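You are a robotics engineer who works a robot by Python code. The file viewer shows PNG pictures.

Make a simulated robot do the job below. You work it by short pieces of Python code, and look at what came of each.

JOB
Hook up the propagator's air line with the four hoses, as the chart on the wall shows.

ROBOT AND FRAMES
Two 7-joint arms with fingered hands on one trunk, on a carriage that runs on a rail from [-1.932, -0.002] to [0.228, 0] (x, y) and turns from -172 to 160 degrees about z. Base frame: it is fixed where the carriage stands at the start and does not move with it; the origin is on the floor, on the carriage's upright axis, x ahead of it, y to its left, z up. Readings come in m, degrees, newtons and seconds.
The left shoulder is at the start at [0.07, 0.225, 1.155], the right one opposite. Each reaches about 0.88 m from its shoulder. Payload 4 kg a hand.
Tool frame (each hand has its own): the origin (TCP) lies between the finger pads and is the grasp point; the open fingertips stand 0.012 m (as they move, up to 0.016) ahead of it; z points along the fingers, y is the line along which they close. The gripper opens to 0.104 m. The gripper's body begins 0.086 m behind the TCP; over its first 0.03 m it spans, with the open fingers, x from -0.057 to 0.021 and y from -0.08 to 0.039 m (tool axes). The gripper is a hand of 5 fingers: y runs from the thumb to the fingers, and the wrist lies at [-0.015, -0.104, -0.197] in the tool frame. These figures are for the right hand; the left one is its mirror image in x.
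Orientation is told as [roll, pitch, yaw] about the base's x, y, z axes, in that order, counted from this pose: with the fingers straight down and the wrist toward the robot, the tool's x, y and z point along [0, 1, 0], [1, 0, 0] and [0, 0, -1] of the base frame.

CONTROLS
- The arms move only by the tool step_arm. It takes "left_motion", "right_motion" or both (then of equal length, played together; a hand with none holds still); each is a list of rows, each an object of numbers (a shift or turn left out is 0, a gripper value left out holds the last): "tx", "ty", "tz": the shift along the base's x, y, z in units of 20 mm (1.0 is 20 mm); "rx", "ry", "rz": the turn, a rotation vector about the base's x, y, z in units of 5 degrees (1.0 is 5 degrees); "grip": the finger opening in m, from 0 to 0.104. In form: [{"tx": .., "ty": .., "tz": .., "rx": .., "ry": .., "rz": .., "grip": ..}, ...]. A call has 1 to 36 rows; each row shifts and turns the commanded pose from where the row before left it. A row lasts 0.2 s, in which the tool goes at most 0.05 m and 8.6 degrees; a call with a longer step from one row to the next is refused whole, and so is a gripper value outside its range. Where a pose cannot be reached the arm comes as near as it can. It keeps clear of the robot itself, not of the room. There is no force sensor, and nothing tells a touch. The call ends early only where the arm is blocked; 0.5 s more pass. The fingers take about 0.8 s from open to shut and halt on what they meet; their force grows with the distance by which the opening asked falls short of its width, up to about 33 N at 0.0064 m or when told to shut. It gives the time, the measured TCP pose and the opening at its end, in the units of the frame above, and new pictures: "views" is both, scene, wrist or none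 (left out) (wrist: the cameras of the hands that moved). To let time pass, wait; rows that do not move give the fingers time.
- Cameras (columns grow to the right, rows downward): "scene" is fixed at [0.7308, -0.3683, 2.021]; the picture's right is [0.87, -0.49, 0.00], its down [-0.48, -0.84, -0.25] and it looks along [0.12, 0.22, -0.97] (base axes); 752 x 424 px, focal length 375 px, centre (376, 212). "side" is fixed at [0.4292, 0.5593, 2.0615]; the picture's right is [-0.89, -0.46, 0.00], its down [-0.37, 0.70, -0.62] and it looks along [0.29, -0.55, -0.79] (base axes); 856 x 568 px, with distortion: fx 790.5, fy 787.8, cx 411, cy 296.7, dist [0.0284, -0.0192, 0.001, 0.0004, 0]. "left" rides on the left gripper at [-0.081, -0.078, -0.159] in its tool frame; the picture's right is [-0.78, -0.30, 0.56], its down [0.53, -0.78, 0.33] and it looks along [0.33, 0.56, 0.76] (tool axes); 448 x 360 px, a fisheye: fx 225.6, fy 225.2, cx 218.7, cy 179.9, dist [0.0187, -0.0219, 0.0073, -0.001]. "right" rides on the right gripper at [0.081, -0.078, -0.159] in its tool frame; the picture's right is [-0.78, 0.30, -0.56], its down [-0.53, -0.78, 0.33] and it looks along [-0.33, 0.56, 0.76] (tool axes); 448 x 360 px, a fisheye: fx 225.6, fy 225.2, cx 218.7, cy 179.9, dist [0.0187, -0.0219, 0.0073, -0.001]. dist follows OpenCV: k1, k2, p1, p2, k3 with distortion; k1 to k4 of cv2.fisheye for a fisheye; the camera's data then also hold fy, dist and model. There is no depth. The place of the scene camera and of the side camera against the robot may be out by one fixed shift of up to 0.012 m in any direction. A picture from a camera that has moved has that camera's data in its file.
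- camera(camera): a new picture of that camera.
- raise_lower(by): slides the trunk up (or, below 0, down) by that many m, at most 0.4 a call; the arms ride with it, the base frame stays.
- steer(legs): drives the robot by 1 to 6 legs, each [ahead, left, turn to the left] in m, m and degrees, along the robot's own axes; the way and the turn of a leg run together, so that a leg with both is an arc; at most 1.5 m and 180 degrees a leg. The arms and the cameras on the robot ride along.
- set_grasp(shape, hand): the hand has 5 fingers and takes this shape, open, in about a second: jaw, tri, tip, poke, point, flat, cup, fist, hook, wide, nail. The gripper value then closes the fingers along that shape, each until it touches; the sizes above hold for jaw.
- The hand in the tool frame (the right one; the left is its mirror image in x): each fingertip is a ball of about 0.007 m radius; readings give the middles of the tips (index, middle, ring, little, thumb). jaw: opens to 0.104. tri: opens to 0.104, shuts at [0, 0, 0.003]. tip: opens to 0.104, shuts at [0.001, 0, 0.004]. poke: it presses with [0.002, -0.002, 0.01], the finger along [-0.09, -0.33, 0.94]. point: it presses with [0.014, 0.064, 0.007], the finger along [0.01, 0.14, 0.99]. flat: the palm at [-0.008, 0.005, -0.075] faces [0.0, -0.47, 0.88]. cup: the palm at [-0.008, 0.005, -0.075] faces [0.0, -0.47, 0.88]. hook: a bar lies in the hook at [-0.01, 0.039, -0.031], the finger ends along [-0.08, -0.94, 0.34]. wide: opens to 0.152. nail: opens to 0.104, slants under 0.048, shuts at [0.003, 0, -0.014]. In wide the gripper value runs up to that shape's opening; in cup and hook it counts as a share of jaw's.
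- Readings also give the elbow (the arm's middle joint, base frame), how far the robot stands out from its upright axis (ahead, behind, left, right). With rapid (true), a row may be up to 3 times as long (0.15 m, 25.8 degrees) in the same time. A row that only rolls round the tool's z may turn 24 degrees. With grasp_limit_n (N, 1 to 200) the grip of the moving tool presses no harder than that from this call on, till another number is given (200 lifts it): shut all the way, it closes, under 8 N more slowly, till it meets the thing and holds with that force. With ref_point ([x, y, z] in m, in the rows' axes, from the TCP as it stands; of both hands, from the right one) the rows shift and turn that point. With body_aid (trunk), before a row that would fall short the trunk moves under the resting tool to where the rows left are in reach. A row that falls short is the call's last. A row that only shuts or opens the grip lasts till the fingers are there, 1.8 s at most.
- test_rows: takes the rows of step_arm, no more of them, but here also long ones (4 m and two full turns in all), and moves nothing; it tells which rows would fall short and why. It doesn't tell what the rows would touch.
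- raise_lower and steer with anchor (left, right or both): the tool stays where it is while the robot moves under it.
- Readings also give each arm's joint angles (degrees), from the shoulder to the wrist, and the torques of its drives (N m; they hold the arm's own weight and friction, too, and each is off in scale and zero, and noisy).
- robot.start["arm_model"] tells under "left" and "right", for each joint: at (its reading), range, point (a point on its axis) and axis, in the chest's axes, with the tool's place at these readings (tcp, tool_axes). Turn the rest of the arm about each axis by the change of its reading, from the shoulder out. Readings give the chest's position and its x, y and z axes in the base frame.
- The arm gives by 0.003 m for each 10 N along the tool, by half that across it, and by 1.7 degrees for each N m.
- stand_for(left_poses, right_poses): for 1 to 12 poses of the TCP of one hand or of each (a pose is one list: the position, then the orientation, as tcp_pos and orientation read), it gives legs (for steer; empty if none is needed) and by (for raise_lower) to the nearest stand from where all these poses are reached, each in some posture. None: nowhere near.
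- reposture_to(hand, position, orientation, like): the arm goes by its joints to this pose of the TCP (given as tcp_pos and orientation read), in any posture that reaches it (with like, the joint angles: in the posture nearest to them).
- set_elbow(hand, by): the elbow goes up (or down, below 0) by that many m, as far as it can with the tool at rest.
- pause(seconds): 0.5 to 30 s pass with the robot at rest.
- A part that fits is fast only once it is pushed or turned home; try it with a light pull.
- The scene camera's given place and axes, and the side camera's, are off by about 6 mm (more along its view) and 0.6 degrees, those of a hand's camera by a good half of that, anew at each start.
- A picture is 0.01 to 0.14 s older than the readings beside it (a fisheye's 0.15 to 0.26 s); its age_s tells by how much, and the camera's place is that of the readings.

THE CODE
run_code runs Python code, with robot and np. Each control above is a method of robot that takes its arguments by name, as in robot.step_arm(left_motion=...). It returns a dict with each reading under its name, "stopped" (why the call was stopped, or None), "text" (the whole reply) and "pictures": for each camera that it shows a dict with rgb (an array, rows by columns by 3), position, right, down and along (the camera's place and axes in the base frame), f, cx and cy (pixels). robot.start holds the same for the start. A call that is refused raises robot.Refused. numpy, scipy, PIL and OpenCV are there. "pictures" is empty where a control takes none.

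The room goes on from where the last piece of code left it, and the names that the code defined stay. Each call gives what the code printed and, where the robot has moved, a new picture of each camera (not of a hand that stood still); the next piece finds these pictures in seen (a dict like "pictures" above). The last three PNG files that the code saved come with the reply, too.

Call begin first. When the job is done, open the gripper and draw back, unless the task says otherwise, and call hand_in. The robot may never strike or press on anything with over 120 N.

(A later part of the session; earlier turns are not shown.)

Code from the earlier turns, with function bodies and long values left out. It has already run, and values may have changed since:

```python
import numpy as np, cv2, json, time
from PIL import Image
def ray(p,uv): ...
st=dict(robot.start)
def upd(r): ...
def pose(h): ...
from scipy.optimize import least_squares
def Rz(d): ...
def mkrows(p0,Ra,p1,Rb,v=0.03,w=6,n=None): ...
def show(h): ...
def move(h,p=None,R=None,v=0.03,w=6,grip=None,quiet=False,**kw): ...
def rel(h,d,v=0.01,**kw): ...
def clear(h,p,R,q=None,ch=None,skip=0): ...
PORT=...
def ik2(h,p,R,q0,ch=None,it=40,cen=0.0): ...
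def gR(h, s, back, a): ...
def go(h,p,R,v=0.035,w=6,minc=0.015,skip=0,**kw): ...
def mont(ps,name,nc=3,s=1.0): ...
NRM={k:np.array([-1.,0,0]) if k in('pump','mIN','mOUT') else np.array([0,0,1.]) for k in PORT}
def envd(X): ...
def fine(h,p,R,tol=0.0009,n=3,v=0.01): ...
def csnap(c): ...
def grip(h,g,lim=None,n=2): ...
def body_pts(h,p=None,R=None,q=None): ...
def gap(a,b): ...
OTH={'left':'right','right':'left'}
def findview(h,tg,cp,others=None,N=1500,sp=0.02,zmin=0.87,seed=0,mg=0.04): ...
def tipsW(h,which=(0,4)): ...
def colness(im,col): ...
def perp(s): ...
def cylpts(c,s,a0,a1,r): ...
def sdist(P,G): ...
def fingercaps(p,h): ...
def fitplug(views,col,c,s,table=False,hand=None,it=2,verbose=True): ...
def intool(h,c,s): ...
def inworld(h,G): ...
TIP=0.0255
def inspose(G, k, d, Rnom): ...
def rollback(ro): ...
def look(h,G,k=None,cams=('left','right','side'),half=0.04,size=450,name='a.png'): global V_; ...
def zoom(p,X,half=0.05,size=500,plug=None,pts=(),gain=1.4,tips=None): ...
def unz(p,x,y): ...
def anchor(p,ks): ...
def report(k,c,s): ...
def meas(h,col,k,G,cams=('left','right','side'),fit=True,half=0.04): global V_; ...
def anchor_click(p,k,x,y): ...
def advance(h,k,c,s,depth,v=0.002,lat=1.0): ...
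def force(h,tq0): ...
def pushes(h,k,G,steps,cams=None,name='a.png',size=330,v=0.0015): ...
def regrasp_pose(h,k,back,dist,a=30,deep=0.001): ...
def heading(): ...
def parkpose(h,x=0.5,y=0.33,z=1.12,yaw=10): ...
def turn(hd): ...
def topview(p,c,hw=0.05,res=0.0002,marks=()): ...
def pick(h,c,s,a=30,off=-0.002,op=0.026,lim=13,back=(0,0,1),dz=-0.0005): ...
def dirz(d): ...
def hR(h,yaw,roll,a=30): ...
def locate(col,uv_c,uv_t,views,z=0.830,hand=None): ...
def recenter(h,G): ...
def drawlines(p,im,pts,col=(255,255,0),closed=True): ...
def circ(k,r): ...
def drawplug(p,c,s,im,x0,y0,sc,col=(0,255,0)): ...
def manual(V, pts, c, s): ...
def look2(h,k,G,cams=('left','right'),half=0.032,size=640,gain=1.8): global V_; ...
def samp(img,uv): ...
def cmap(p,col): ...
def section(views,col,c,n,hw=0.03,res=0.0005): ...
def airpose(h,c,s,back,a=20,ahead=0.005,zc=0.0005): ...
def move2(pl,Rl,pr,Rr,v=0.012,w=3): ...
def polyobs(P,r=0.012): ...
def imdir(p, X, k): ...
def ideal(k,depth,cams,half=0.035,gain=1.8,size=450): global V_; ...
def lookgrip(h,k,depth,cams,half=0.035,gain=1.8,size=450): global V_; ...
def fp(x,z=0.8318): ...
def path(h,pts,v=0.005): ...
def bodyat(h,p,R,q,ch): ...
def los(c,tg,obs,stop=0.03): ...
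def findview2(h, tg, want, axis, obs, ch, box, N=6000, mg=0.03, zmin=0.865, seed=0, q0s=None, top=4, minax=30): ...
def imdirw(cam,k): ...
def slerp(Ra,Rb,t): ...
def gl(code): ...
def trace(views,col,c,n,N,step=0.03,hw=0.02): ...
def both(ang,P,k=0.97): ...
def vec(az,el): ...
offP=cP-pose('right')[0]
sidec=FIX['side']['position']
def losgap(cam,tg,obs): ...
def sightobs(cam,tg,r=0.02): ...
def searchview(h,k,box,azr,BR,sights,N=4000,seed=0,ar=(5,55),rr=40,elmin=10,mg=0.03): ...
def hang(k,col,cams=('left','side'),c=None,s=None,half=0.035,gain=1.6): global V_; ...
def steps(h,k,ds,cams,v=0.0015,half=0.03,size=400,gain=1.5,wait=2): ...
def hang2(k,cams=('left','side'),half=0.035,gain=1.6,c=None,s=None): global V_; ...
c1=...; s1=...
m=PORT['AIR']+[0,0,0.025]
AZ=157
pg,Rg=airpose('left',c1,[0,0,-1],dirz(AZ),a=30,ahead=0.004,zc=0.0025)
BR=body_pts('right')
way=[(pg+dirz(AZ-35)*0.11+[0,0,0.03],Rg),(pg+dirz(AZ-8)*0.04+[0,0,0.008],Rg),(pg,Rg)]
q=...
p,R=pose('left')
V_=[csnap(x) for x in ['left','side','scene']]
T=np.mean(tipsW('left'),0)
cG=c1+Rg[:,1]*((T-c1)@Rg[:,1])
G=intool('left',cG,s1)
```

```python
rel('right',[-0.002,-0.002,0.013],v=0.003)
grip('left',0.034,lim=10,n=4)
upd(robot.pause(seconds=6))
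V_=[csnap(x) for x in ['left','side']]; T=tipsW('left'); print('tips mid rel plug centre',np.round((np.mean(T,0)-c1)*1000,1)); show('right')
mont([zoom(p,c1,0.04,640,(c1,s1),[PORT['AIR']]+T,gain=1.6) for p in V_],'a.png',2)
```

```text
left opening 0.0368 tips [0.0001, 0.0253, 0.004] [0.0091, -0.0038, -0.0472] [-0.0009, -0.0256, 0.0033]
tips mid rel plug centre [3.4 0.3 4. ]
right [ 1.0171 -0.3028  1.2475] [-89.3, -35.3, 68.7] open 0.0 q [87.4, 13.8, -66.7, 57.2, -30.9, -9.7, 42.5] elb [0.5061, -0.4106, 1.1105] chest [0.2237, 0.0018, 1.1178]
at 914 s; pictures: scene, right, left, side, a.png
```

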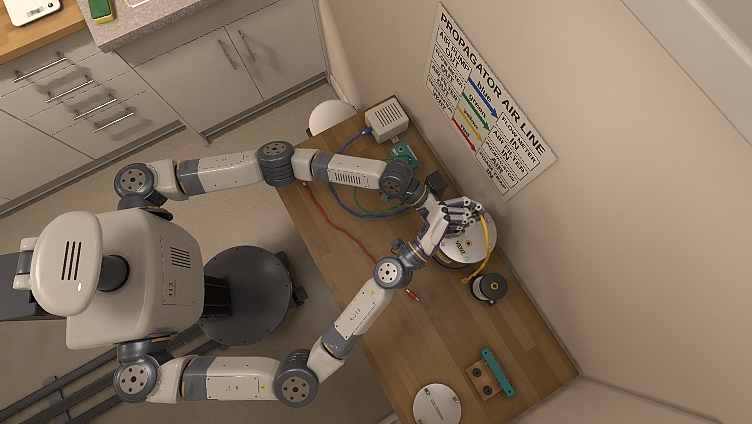

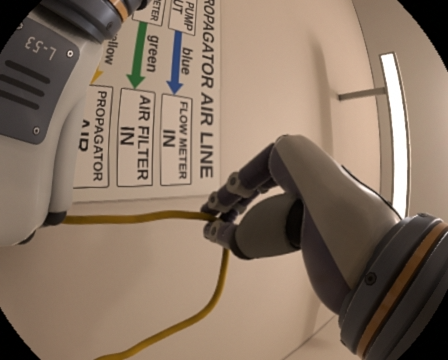

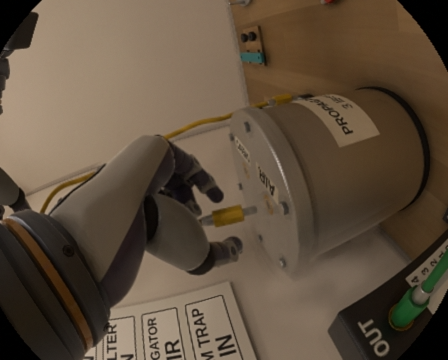

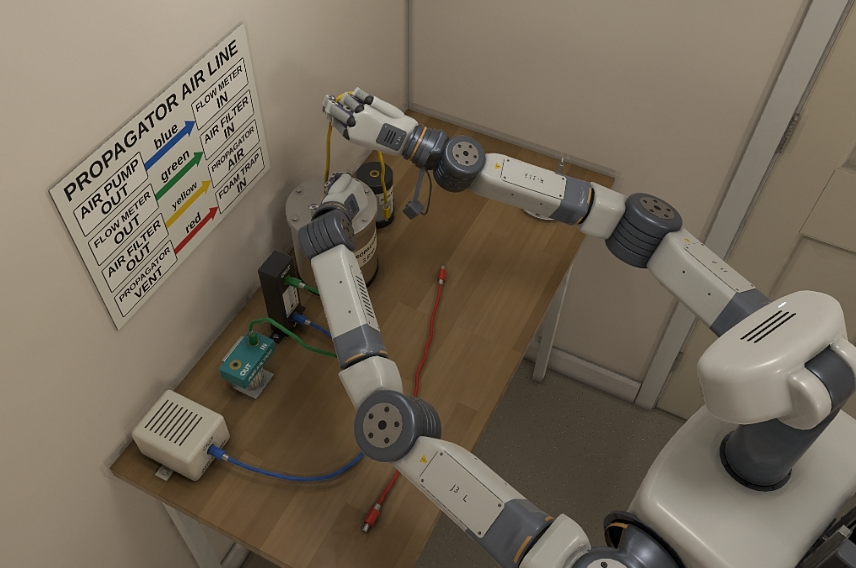

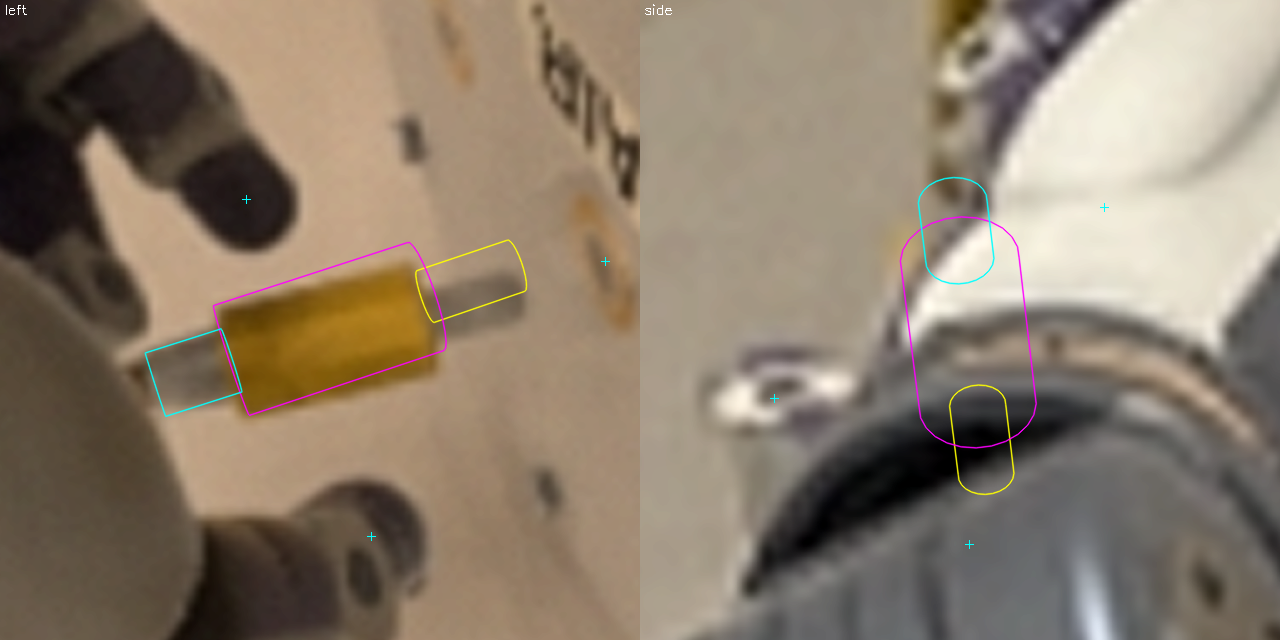

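```python
p,R=pose('left'); go('left',p+dirz(AZ-10)*0.03+[0,0,0.006],R,v=0.005)
pr,Rr=pose('right'); piv=np.array([c1[0],c1[1],pr[2]])
for dy in [15,25]:
    pr2=piv+Rz(dy)@(pr-piv); Rr2=Rz(dy)@Rr; qr,e=ik2('right',pr2,Rr2,st['right_joint angles'],cen=0.3); BR=body_pts('right',pr2,Rr2,qr); print('right',dy,np.round(qr),e,piv+Rz(dy)@(pr+[-0.024,-0.119,-0.34]-piv))
    for az in [170,176,182]:
        for a_ in [18,24]:
            p2,R2=airpose('left',c1,[0,0,-1],dirz(az),a=a_,ahead=0.004,zc=0.004); q,e=ik2('left',p2,R2,st['left_joint angles'],cen=0.3); B=body_pts('left',p2,R2,q)
            X,r=B; tg=PORT['AIR']; L=tg+(sidec-tg)/np.linalg.norm(sidec-tg)*np.linspace(0.005,0.9,180)[:,None]; D=(np.linalg.norm(X[:,None]-L[None],axis=2).min(1)-r)
            print('   ',az,a_,np.round(q),round(e,4),'gap',round(gap(B,BR),3),'blockers',[(int(i),round(float(D[i]),3)) for i in np.argsort(D)[:4]])
```

```text
left [ 1.0118 -0.2652  1.0495] [60.3, 0.2, -113.4] open 0.0368 q [81.9, 13.3, -60.5, 51.6, 81.9, -40.9, -88.1] elb [0.699, 0.1304, 1.0818] chest [0.2236, 0.0017, 1.118]
   err mm [-0.4 -0.   0.7] deg [ 0.  -0.  -0.6]
right 15 [ 83.   9. -48.  44. -39.  20.  40.] 1.9661920811996526e-07 [ 1.0306 -0.4285  0.9075]
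    170 18 [ 80.  10. -67.  54.  45. -27. -54.] 0.0 gap 0.053 blockers [(15, -0.004), (16, -0.003), (12, 0.008), (11, 0.013)]
    170 24 [ 83.   9. -68.  50.  56. -31. -59.] 0.0 gap 0.054 blockers [(15, -0.009), (16, -0.002), (12, -0.001), (13, 0.0)]
    176 18 [ 80.   8. -67.  54.  31. -31. -40.] 0.0 gap 0.04 blockers [(16, -0.009), (15, 0.001), (1, 0.013), (12, 0.019)]
    176 24 [ 83.   8. -70.  51.  43. -34. -44.] 0.0 gap 0.04 blockers [(16, -0.007), (15, -0.002), (12, 0.011), (1, 0.013)]
    182 18 [ 80.   6. -67.  53.  21. -36. -31.] 0.0 gap 0.025 blockers [(16, -0.01), (15, 0.008), (1, 0.012), (11, 0.03)]
    182 24 [ 83.   5. -70.  50.  33. -38. -34.] 0.0 gap 0.026 blockers [(16, -0.009), (15, 0.005), (1, 0.012), (12, 0.023)]
right 25 [ 90.   3. -40.  21. -36.  43.  31.] 1.5775655471445286e-05 [ 1.056  -0.4273  0.9075]
    170 18 [ 80.  10. -67.  54.  45. -27. -54.] 0.0 gap 0.067 blockers [(15, -0.004), (16, -0.003), (12, 0.008), (11, 0.013)]
    170 24 [ 83.   9. -68.  50.  56. -31. -59.] 0.0 gap 0.067 blockers [(15, -0.009), (16, -0.002), (12, -0.001), (13, 0.0)]
    176 18 [ 80.   8. -67.  54.  31. -31. -40.] 0.0 gap 0.058 blockers [(16, -0.009), (15, 0.001), (1, 0.013), (12, 0.019)]
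    176 24 [ 83.   8. -70.  51.  43. -34. -44.] 0.0 gap 0.059 blockers [(16, -0.007), (15, -0.002), (12, 0.011), (1, 0.013)]
    182 18 [ 80.   6. -67.  53.  21. -36. -31.] 0.0 gap 0.049 blockers [(16, -0.01), (15, 0.008), (1, 0.012), (11, 0.03)]
    182 24 [ 83.   5. -70.  50.  33. -38. -34.] 0.0 gap 0.05 blockers [(16, -0.009), (15, 0.005), (1, 0.012), (12, 0.023)]
at 916 s; pictures: scene, left, side
```

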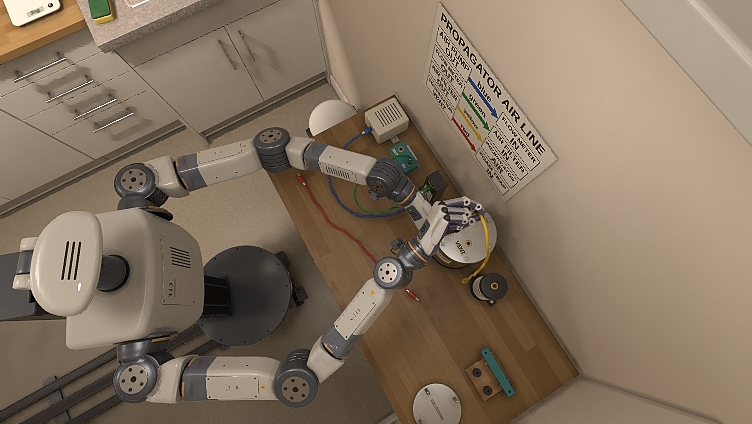

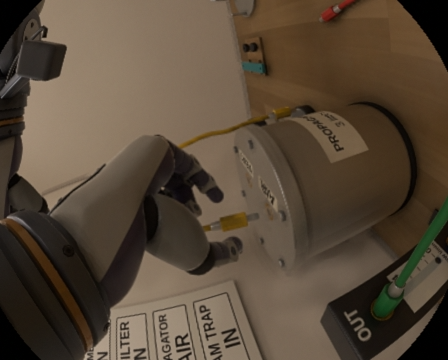

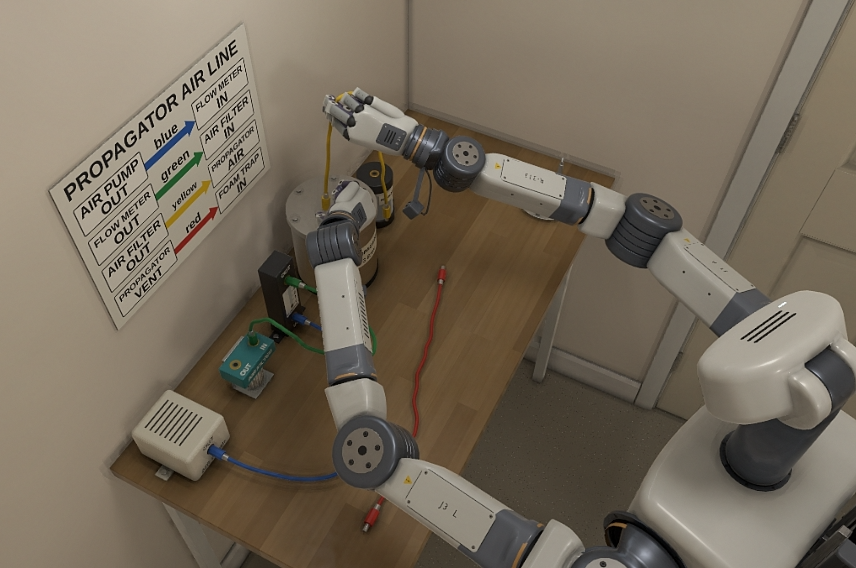

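```python
p,R=pose('left'); R2=gR('left',[0,0,-1],dirz(AZ),17)
go('left',[0.995,-0.235,1.062],R2,v=0.005,w=2)
print(gap(body_pts('left'),body_pts('right')))
hang2('AIR')
```

```text
left [ 0.9932 -0.234   1.0625] [72.8, -0.5, -113.0] open 0.0368 q [75.6, 23.8, -61.0, 71.4, 69.5, -30.2, -79.3] elb [0.6994, 0.1944, 1.0509] chest [0.2237, 0.0019, 1.118]
   err mm [-1.8  1.   0.5] deg [-0.38  0.38 -0.  ]
0.03783842703492335
at 918 s; pictures: scene, left, side, a.png
```

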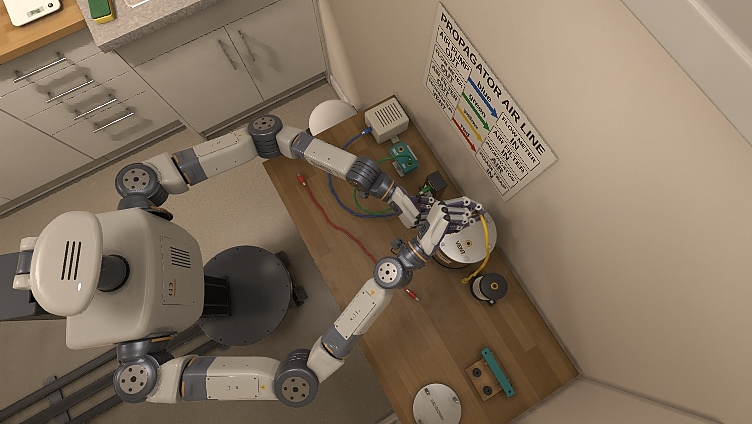

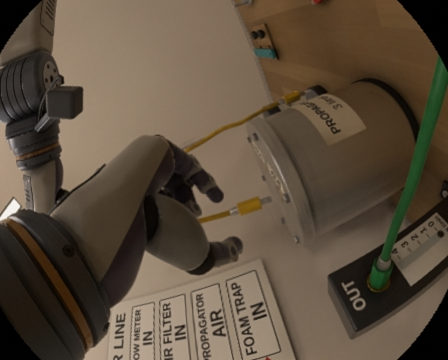

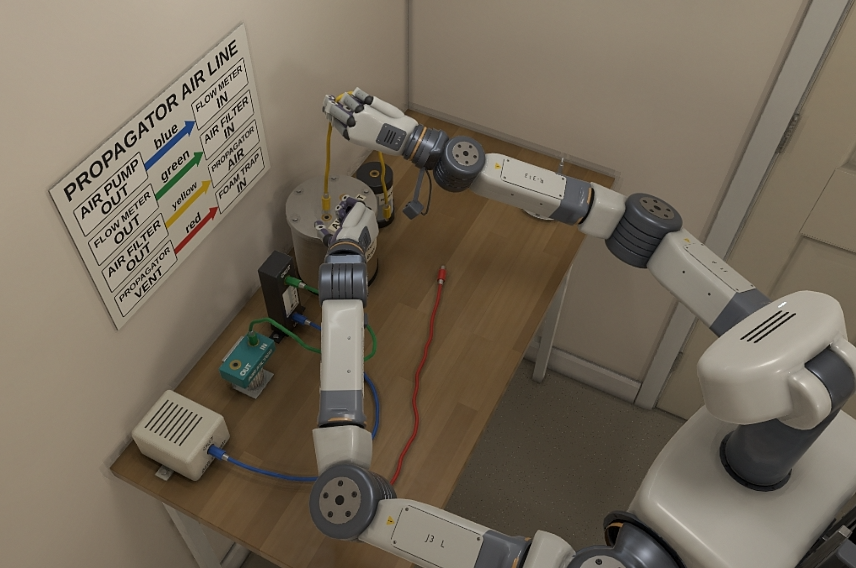

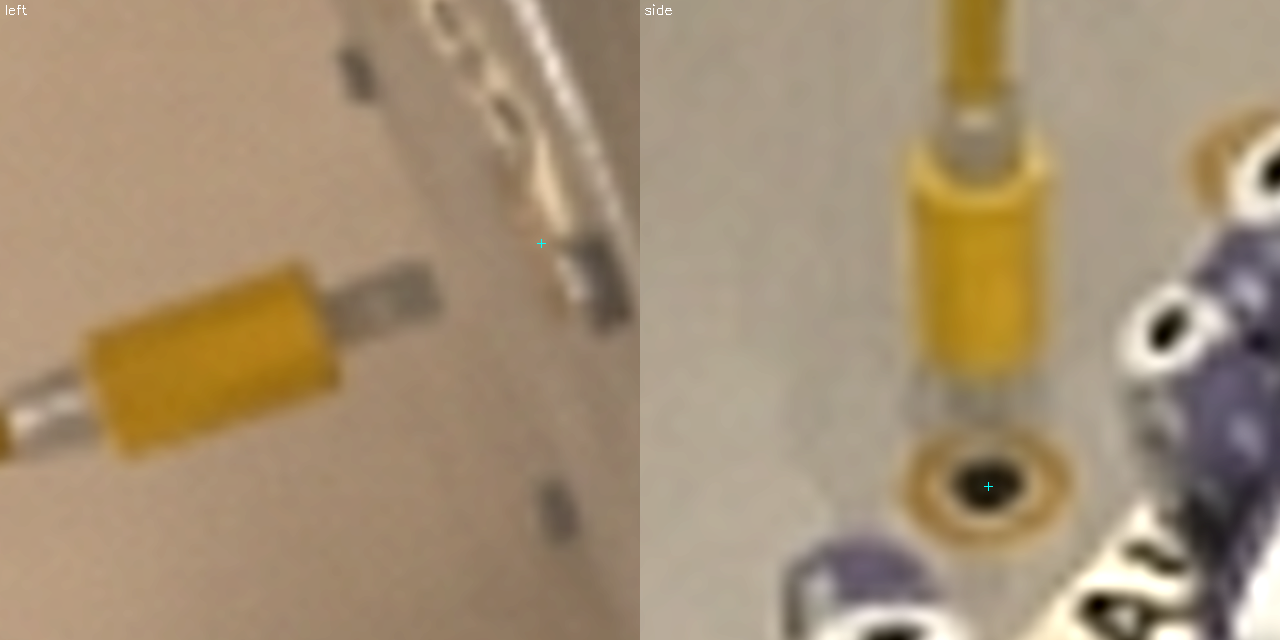

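```python
anchor_click(V_[0],'AIR',539,249); anchor_click(V_[1],'AIR',348,484)
c1,s1=manual(V_,[(0,435,287,TIP),(0,320,320,0.013),(0,105,398,-0.013),(0,8,432,-0.023),(1,338,168,-0.013),(1,341,330,0.013),(1,335,105,-0.023)],c1,s1)
report('AIR',c1,s1)
Rg=gR('left',s1,dirz(AZ),30); Tt=(np.array(st['left_fingertips'][0])+np.array(st['left_fingertips'][4]))/2; Tt=np.array([-0.0005,-0.001,0.0038])
pg=c1-s1*0.003-Rg@Tt+dirz(AZ)*0.0005
go('left',pg+dirz(AZ-8)*0.03+[0,0,0.004],Rg,v=0.008,w=3,grip=0.028); go('left',pg+dirz(AZ)*0.003,Rg,v=0.004); move('left',pg,Rg,v=0.002)
M=[]
for i in range(3):
    upd(robot.step_arm(left_motion=[{'rz':0.002*(-1)**i}])); M.append(np.mean(tipsW('left'),0)-c1); print(np.round(M[-1]*1000,1),round(float(-M[-1]@dirz(AZ))*1000,1))
V_=[csnap('left')]; T=tipsW('left')
mont([zoom(p,c1,0.04,640,(c1,s1),[PORT['AIR']]+T,gain=1.6) for p in V_],'a.png',1)
```

```text
manual [ 1.0366 -0.282   1.0379] [ 0.0703  0.0211 -0.9973] tip [ 1.0384 -0.2814  1.0124] res 0.71
tip rel port mm [-0.7 -0.7 12.6] depth -12.6 angle 4.2 s [ 0.0703  0.0211 -0.9973]
left [ 1.0065 -0.2648  1.0479] [63.3, 3.0, -112.7] open 0.0254 q [81.1, 14.6, -62.1, 55.8, 76.5, -38.9, -84.7] elb [0.6997, 0.1381, 1.0766] chest [0.2236, 0.0015, 1.1179]
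   err mm [-0.4  1.4  0.9] deg [ 0.26 -0.18  0.3 ]
left [ 1.0305 -0.2836  1.0431] [63.4, 2.9, -113.3] open 0.0254 q [82.5, 7.4, -58.6, 41.2, 82.8, -38.9, -98.0] elb [0.6916, 0.0977, 1.0854] chest [0.2237, 0.0014, 1.1179]
   err mm [ 0.7 -3.2  0.1] deg [ 0.13 -0.23 -0.31]
left [ 1.033  -0.281   1.0425] [63.3, 2.7, -112.8] open 0.0254 q [82.6, 7.4, -58.7, 40.8, 82.5, -38.7, -97.7] elb [0.6929, 0.0955, 1.0857] chest [0.2237, 0.0018, 1.1179]
   err mm [ 0.4  0.6 -0.5] deg [-0.02 -0.06  0.2 ]
[-0.9  0.2  5. ] -0.9
[-0.1  0.7  4. ] -0.4
[-0.1  0.6  4. ] -0.3
at 924 s; pictures: scene, left, side, a.png
```

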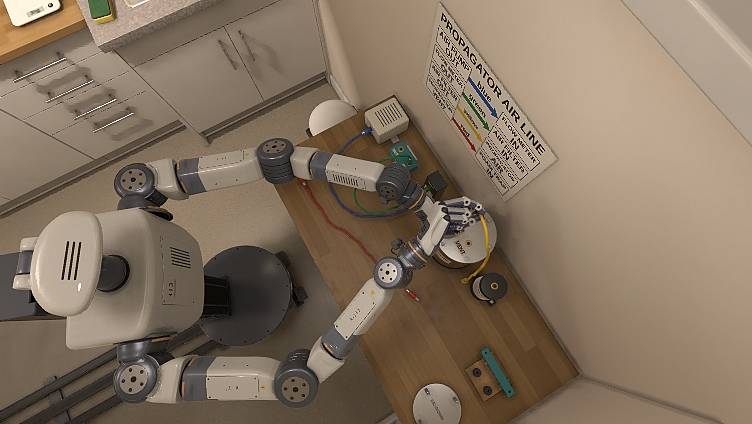

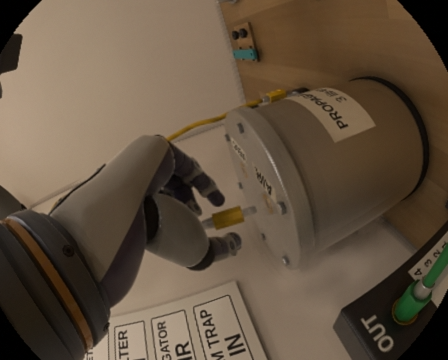

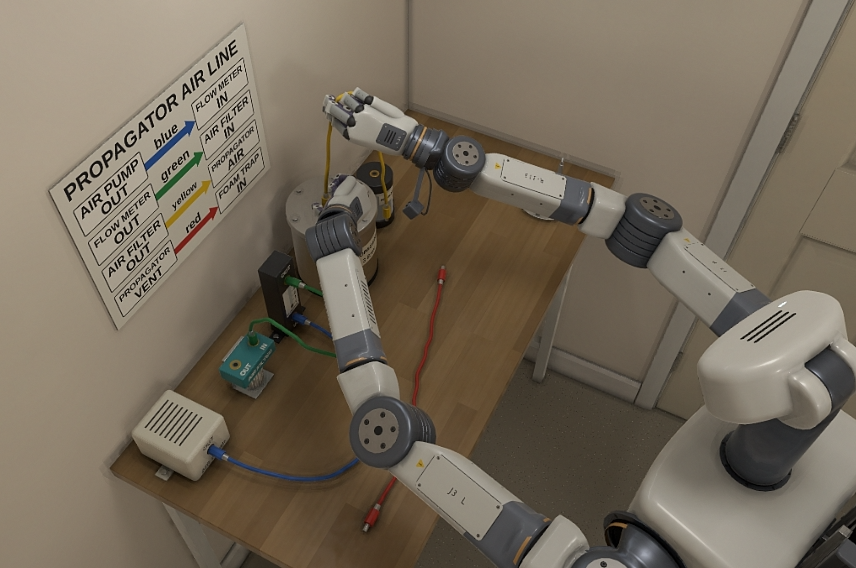

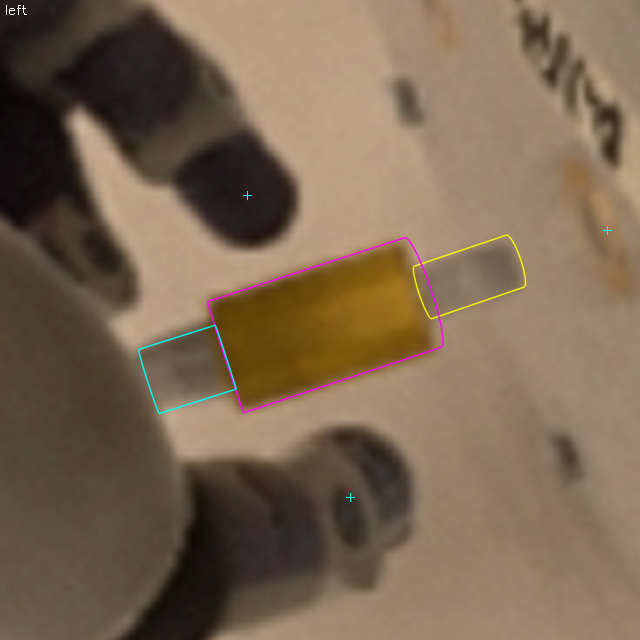

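```python
grip('left',0,lim=6,n=4)
T=np.mean(tipsW('left'),0); print('tips mid rel port',np.round((T-PORT['AIR'])*1000,1))
cG=c1+Rg[:,1]*((T-c1)@Rg[:,1]); G=intool('left',cG,s1)
c,s=look2('left','AIR',G,cams=('left',))
Image.open('a.png').rotate(0).save('a.png')
```

```text
left opening 0.0079 tips [-0.0005, 0.0121, 0.0045] [0.0082, -0.0016, -0.056] [0.0003, -0.0126, 0.0031]
tips mid rel port [-2.6 -1.8 41.8]
tip rel port mm [-0.8 -1.  12.6] depth -12.6 angle 4.2 s [ 0.0703  0.0211 -0.9973]
at 926 s; pictures: scene, left, side, a.png
```

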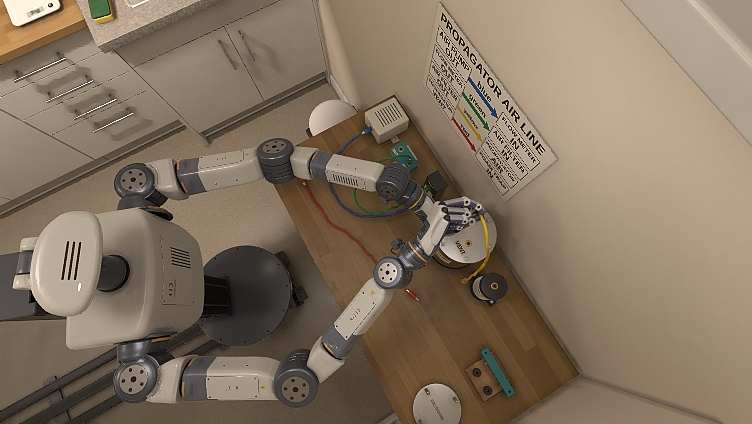

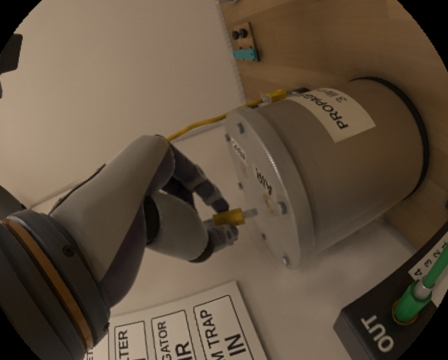

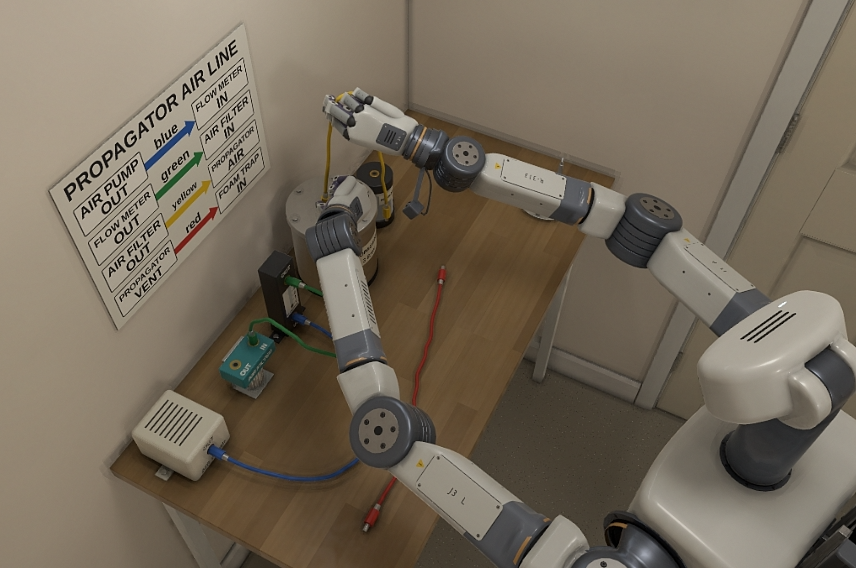

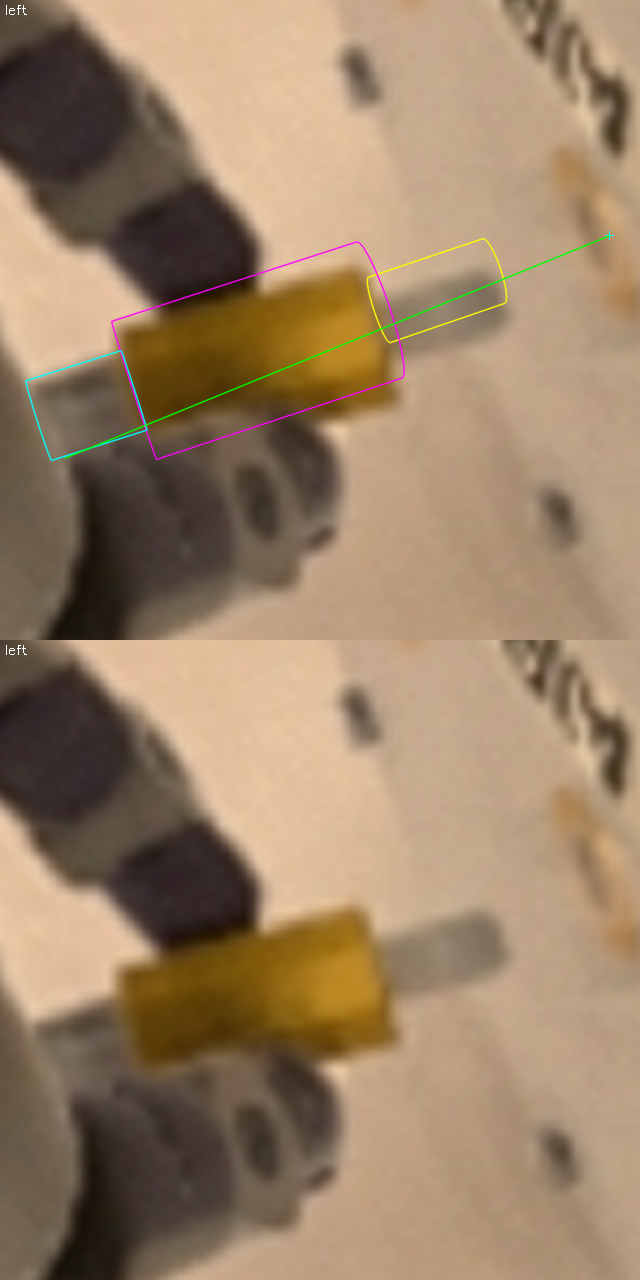

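```python
def fit_y(view,pts,c,s,y):
    # refit a plug from one view, letting it move only along the pinch axis y and along itself
    RAYS=[ray(view,unz(view,u,v)) for u,v,t in pts]
    def un(x): ss=s+y*x[1]*50; return c+y*x[0]+s*x[2],ss/np.linalg.norm(ss)
    def f(x):
        cc,ss=un(x); r=[]
        for (u,v,t),(o,d) in zip(pts,RAYS): w=cc+ss*t-o; r+=list(w-d*(w@d))
        return np.array(r)*1000
    so=least_squares(f,np.zeros(3),x_scale=1e-3); print('fit_y',np.round(so.x*1000,1),'res',np.round(np.abs(so.fun).max(),2)); return un(so.x)
anchor_click(V_[0],'AIR',598,232)
c2,s2=fit_y(V_[0],[(500,297,TIP),(377,332,0.013),(134,394,-0.013)],c,s,pose('left')[1][:,1]); report('AIR',c2,s2)
G=intool('left',c2,s2)
pI,RI=inspose(G,'AIR',0.003,pose('left')[1]); pr,Rr=pose('right')
move2(pI,RI,pr+[0.002,0.002,-0.013],Rr,v=0.002,w=1.5)
c,s=look2('left','AIR',G,cams=('left',))
```

```text
fit_y [-2.1 -1.4  0.4] res 0.47
tip rel port mm [ 0.7  2.5 12.4] depth -12.4 angle 7.4 s [ 0.0966  0.0843 -0.9918]
left [ 1.0351 -0.2809  1.0331] [60.0, -4.1, -112.7] open 0.0074 q [81.1, 6.3, -54.1, 37.1, 87.9, -39.3, -100.9] elb [0.6899, 0.0906, 1.0757] chest [0.2232, 0.0007, 1.1186]
right [ 1.0211 -0.3005  1.2336] [-89.3, -35.3, 68.6] open 0.0 q [85.6, 13.2, -65.8, 57.0, -37.1, -9.8, 47.0] elb [0.5081, -0.408, 1.1009] chest [0.2232, 0.0007, 1.1186]
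gap 0.05341462324931552
tip rel port mm [-0.8  0.3  1.4] depth -1.4 angle 0.5 s [-0.0066 -0.0046 -1.    ]
at 928 s; pictures: scene, right, left, side, a.png
```

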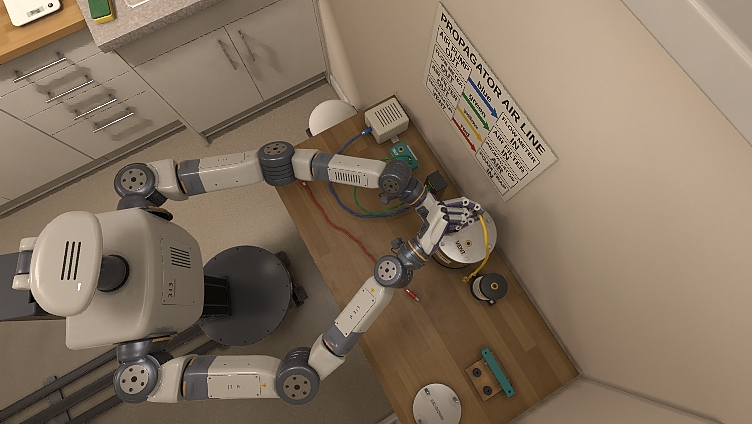

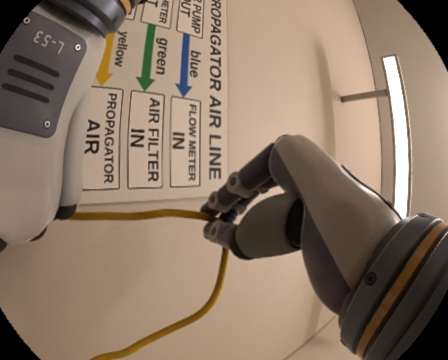

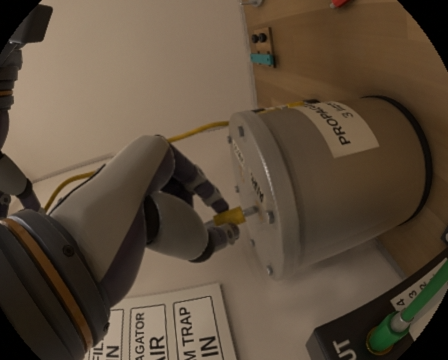

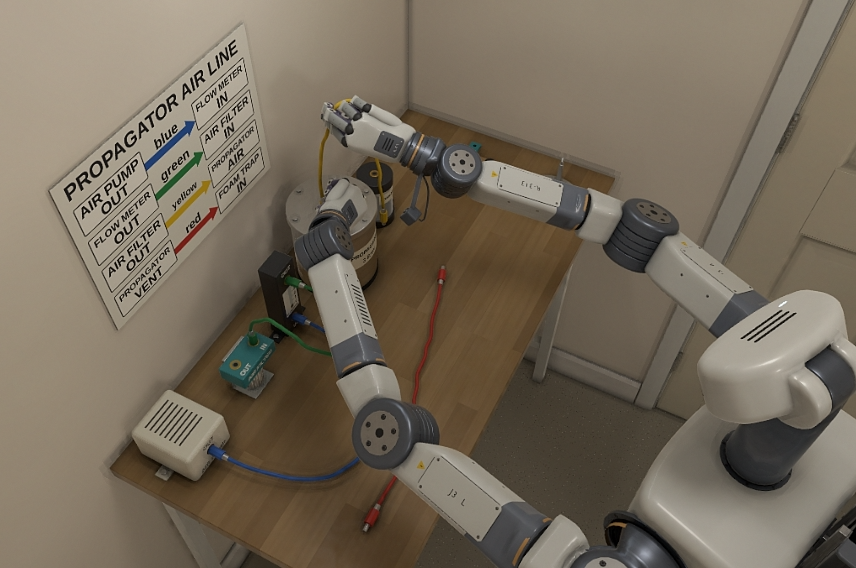

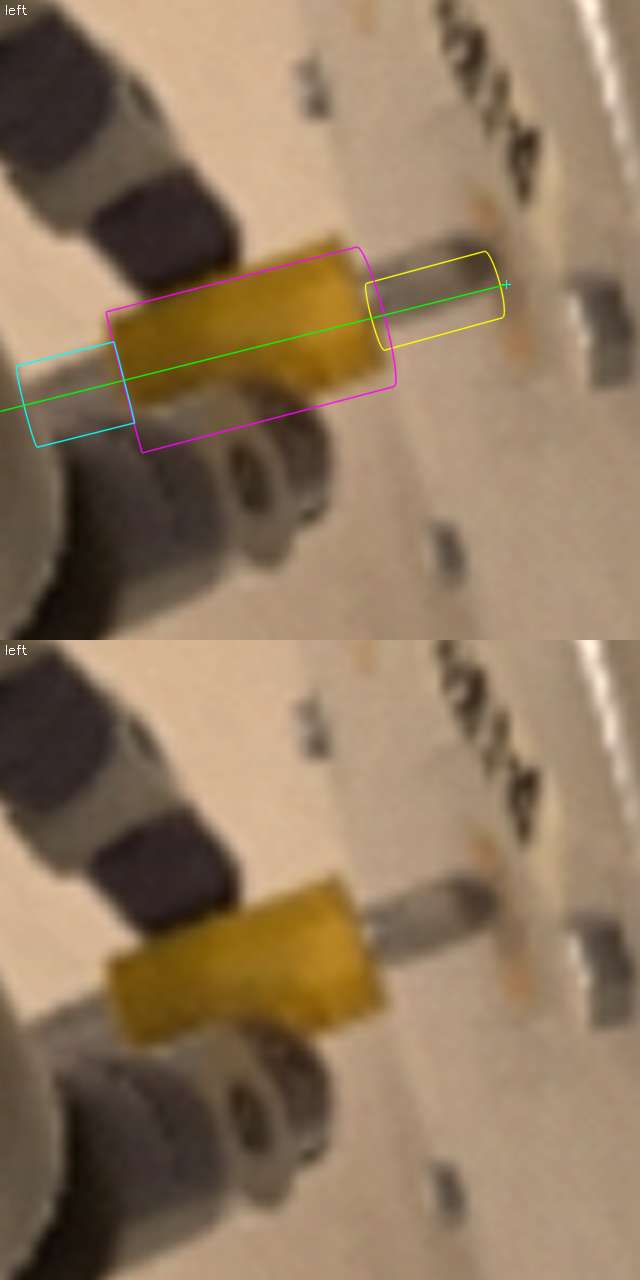

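```python
rel('right',[-0.001,0,0.003],v=0.0015); upd(robot.step_arm(right_motion=[{}]*2)); show('right')
c,s=look2('left','AIR',G,cams=('left',))
print(pose('right')[0]-c, offP)
```

```text
right [ 1.0193 -0.3006  1.2364] [-89.3, -35.3, 68.6] open 0.0 q [86.3, 13.6, -66.7, 57.2, -35.9, -10.0, 46.9] elb [0.5056, -0.4085, 1.1075] chest [0.2233, 0.0007, 1.1186]
tip rel port mm [-0.7  0.5  1.8] depth -1.8 angle 0.4 s [-0.006 -0.003 -1.   ]
[-0.0193 -0.0205  0.2092] [ 0.0198  0.0223 -0.2088]
at 932 s; pictures: scene, right, side, a.png
```

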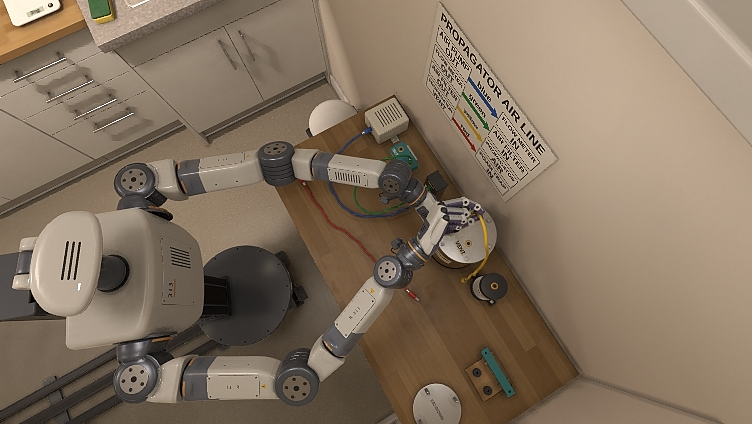

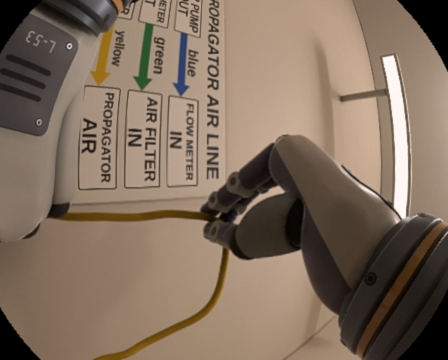

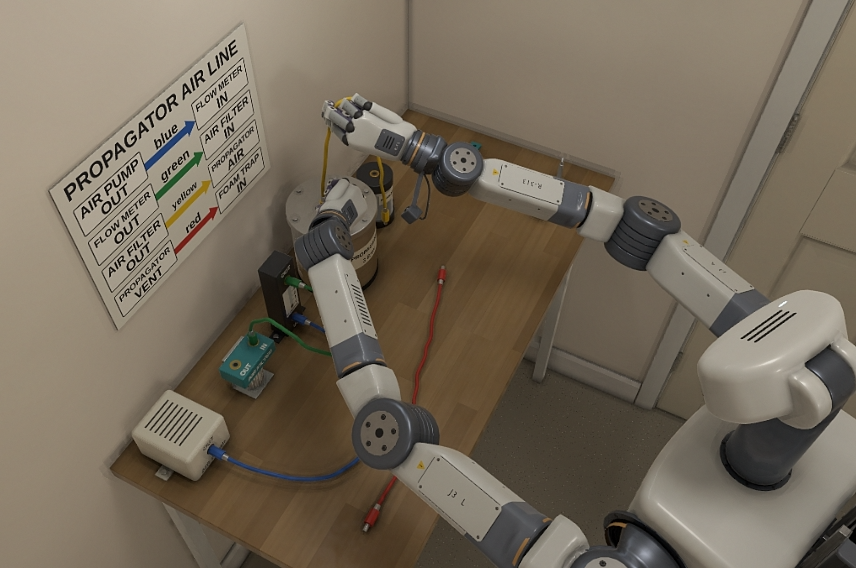

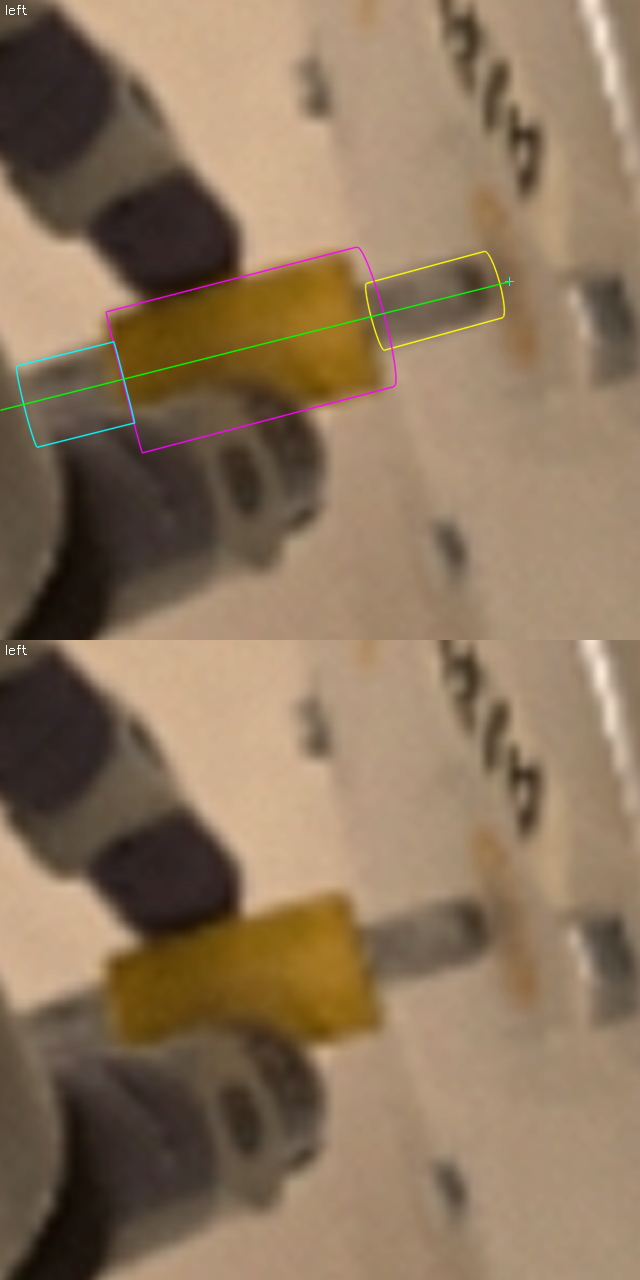

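```python
def both_steps(k,ds,h='left',size=450,v=0.0015,half=0.032):
    ims=[]; tq0=np.array(st[h+'_joint torques'])
    for dl,dr in ds:
        n=int(np.ceil(max(np.linalg.norm(dl),np.linalg.norm(dr))/v)); I=np.eye(3); z=np.zeros(3)
        upd(robot.step_arm(left_motion=mkrows(z,I,np.array(dl,float),I,n=n),right_motion=mkrows(z,I,np.array(dr,float),I,n=n)))
        c,s=inworld(h,G); print('nominal tip',np.round((c+s*TIP-PORT[k])*1000,1),'F',np.round(force(h,tq0),1),'open',st[h+'_opening'],'holder rel',np.round((pose(OTH[h])[0]-c)*1000,1))
        p=csnap(h); ims.append(zoom(p,PORT[k]+NRM[k]*0.015,half,size,None,[PORT[k]],gain=1.8))
    mont(ims,'a.png',len(ims))
both_steps('AIR',[([0.0005,-0.0003,-0.003],[0,0,-0.003]),([0,0,-0.0025],[0,0,-0.0025])],size=600)
```

```text
nominal tip [-0.5  1.5 -1.7] F [ 1.  -1.1 -1. ] open 0.0066 holder rel [-20.3 -21.1 211.4]
nominal tip [-0.9  0.1 -2.3] F [ 0.1 -0.1 -1.4] open 0.0066 holder rel [-18.3 -20.1 211.1]
at 934 s; pictures: scene, right, left, side, a.png
```

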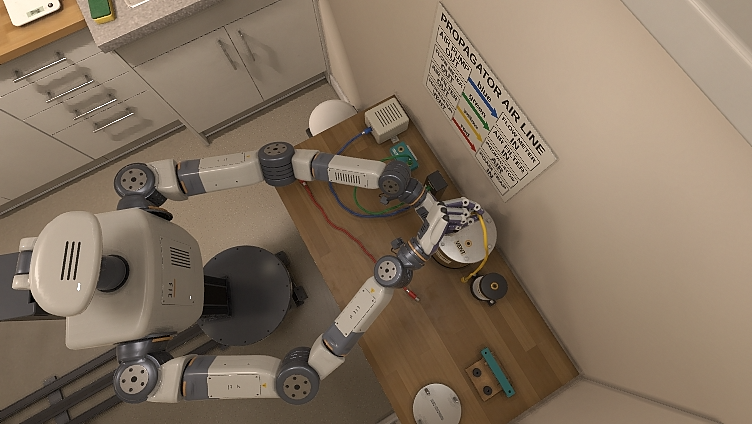

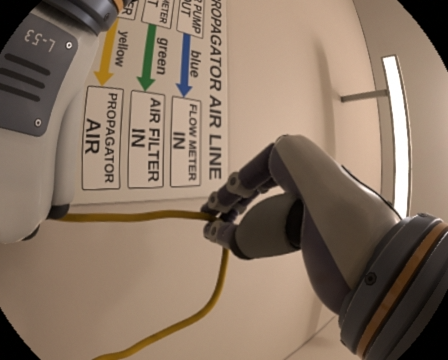

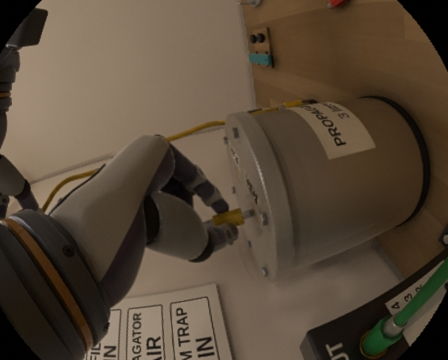

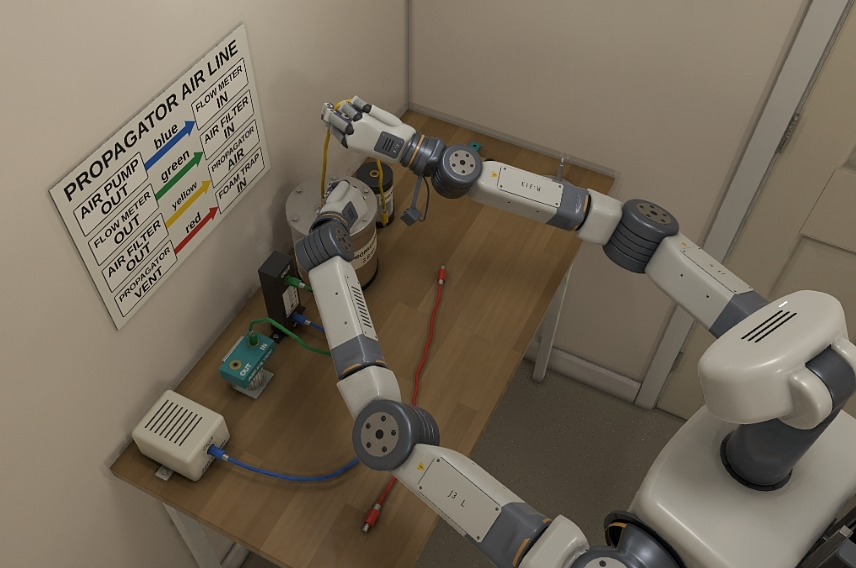

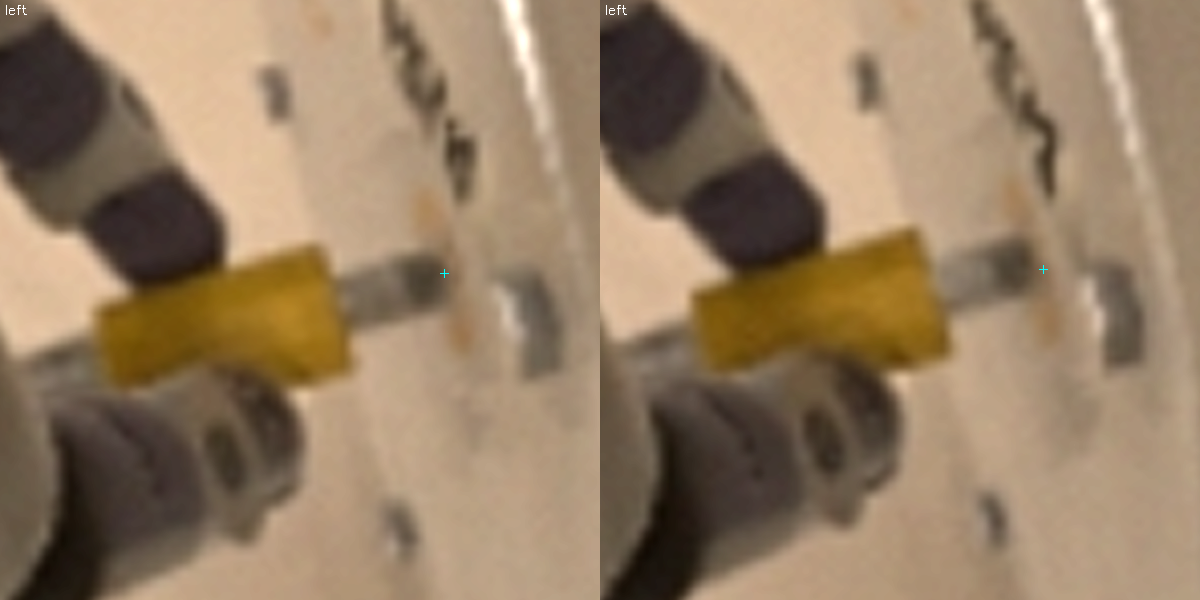

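```python
both_steps('AIR',[([0,0,-0.0025],[0,0,-0.0025]),([0,0,-0.0025],[0,0,-0.0025])],size=600)
```

```text
nominal tip [-0.9  1.  -4.2] F [-0.6  0.  -1.4] open 0.0075 holder rel [-20.7 -20.2 209.6]
nominal tip [ 0.7 -0.2 -6. ] F [ 0.3 -1.2 -2.8] open 0.0075 holder rel [-21.8 -18.7 209.5]
at 937 s; pictures: scene, right, left, side, a.png
```

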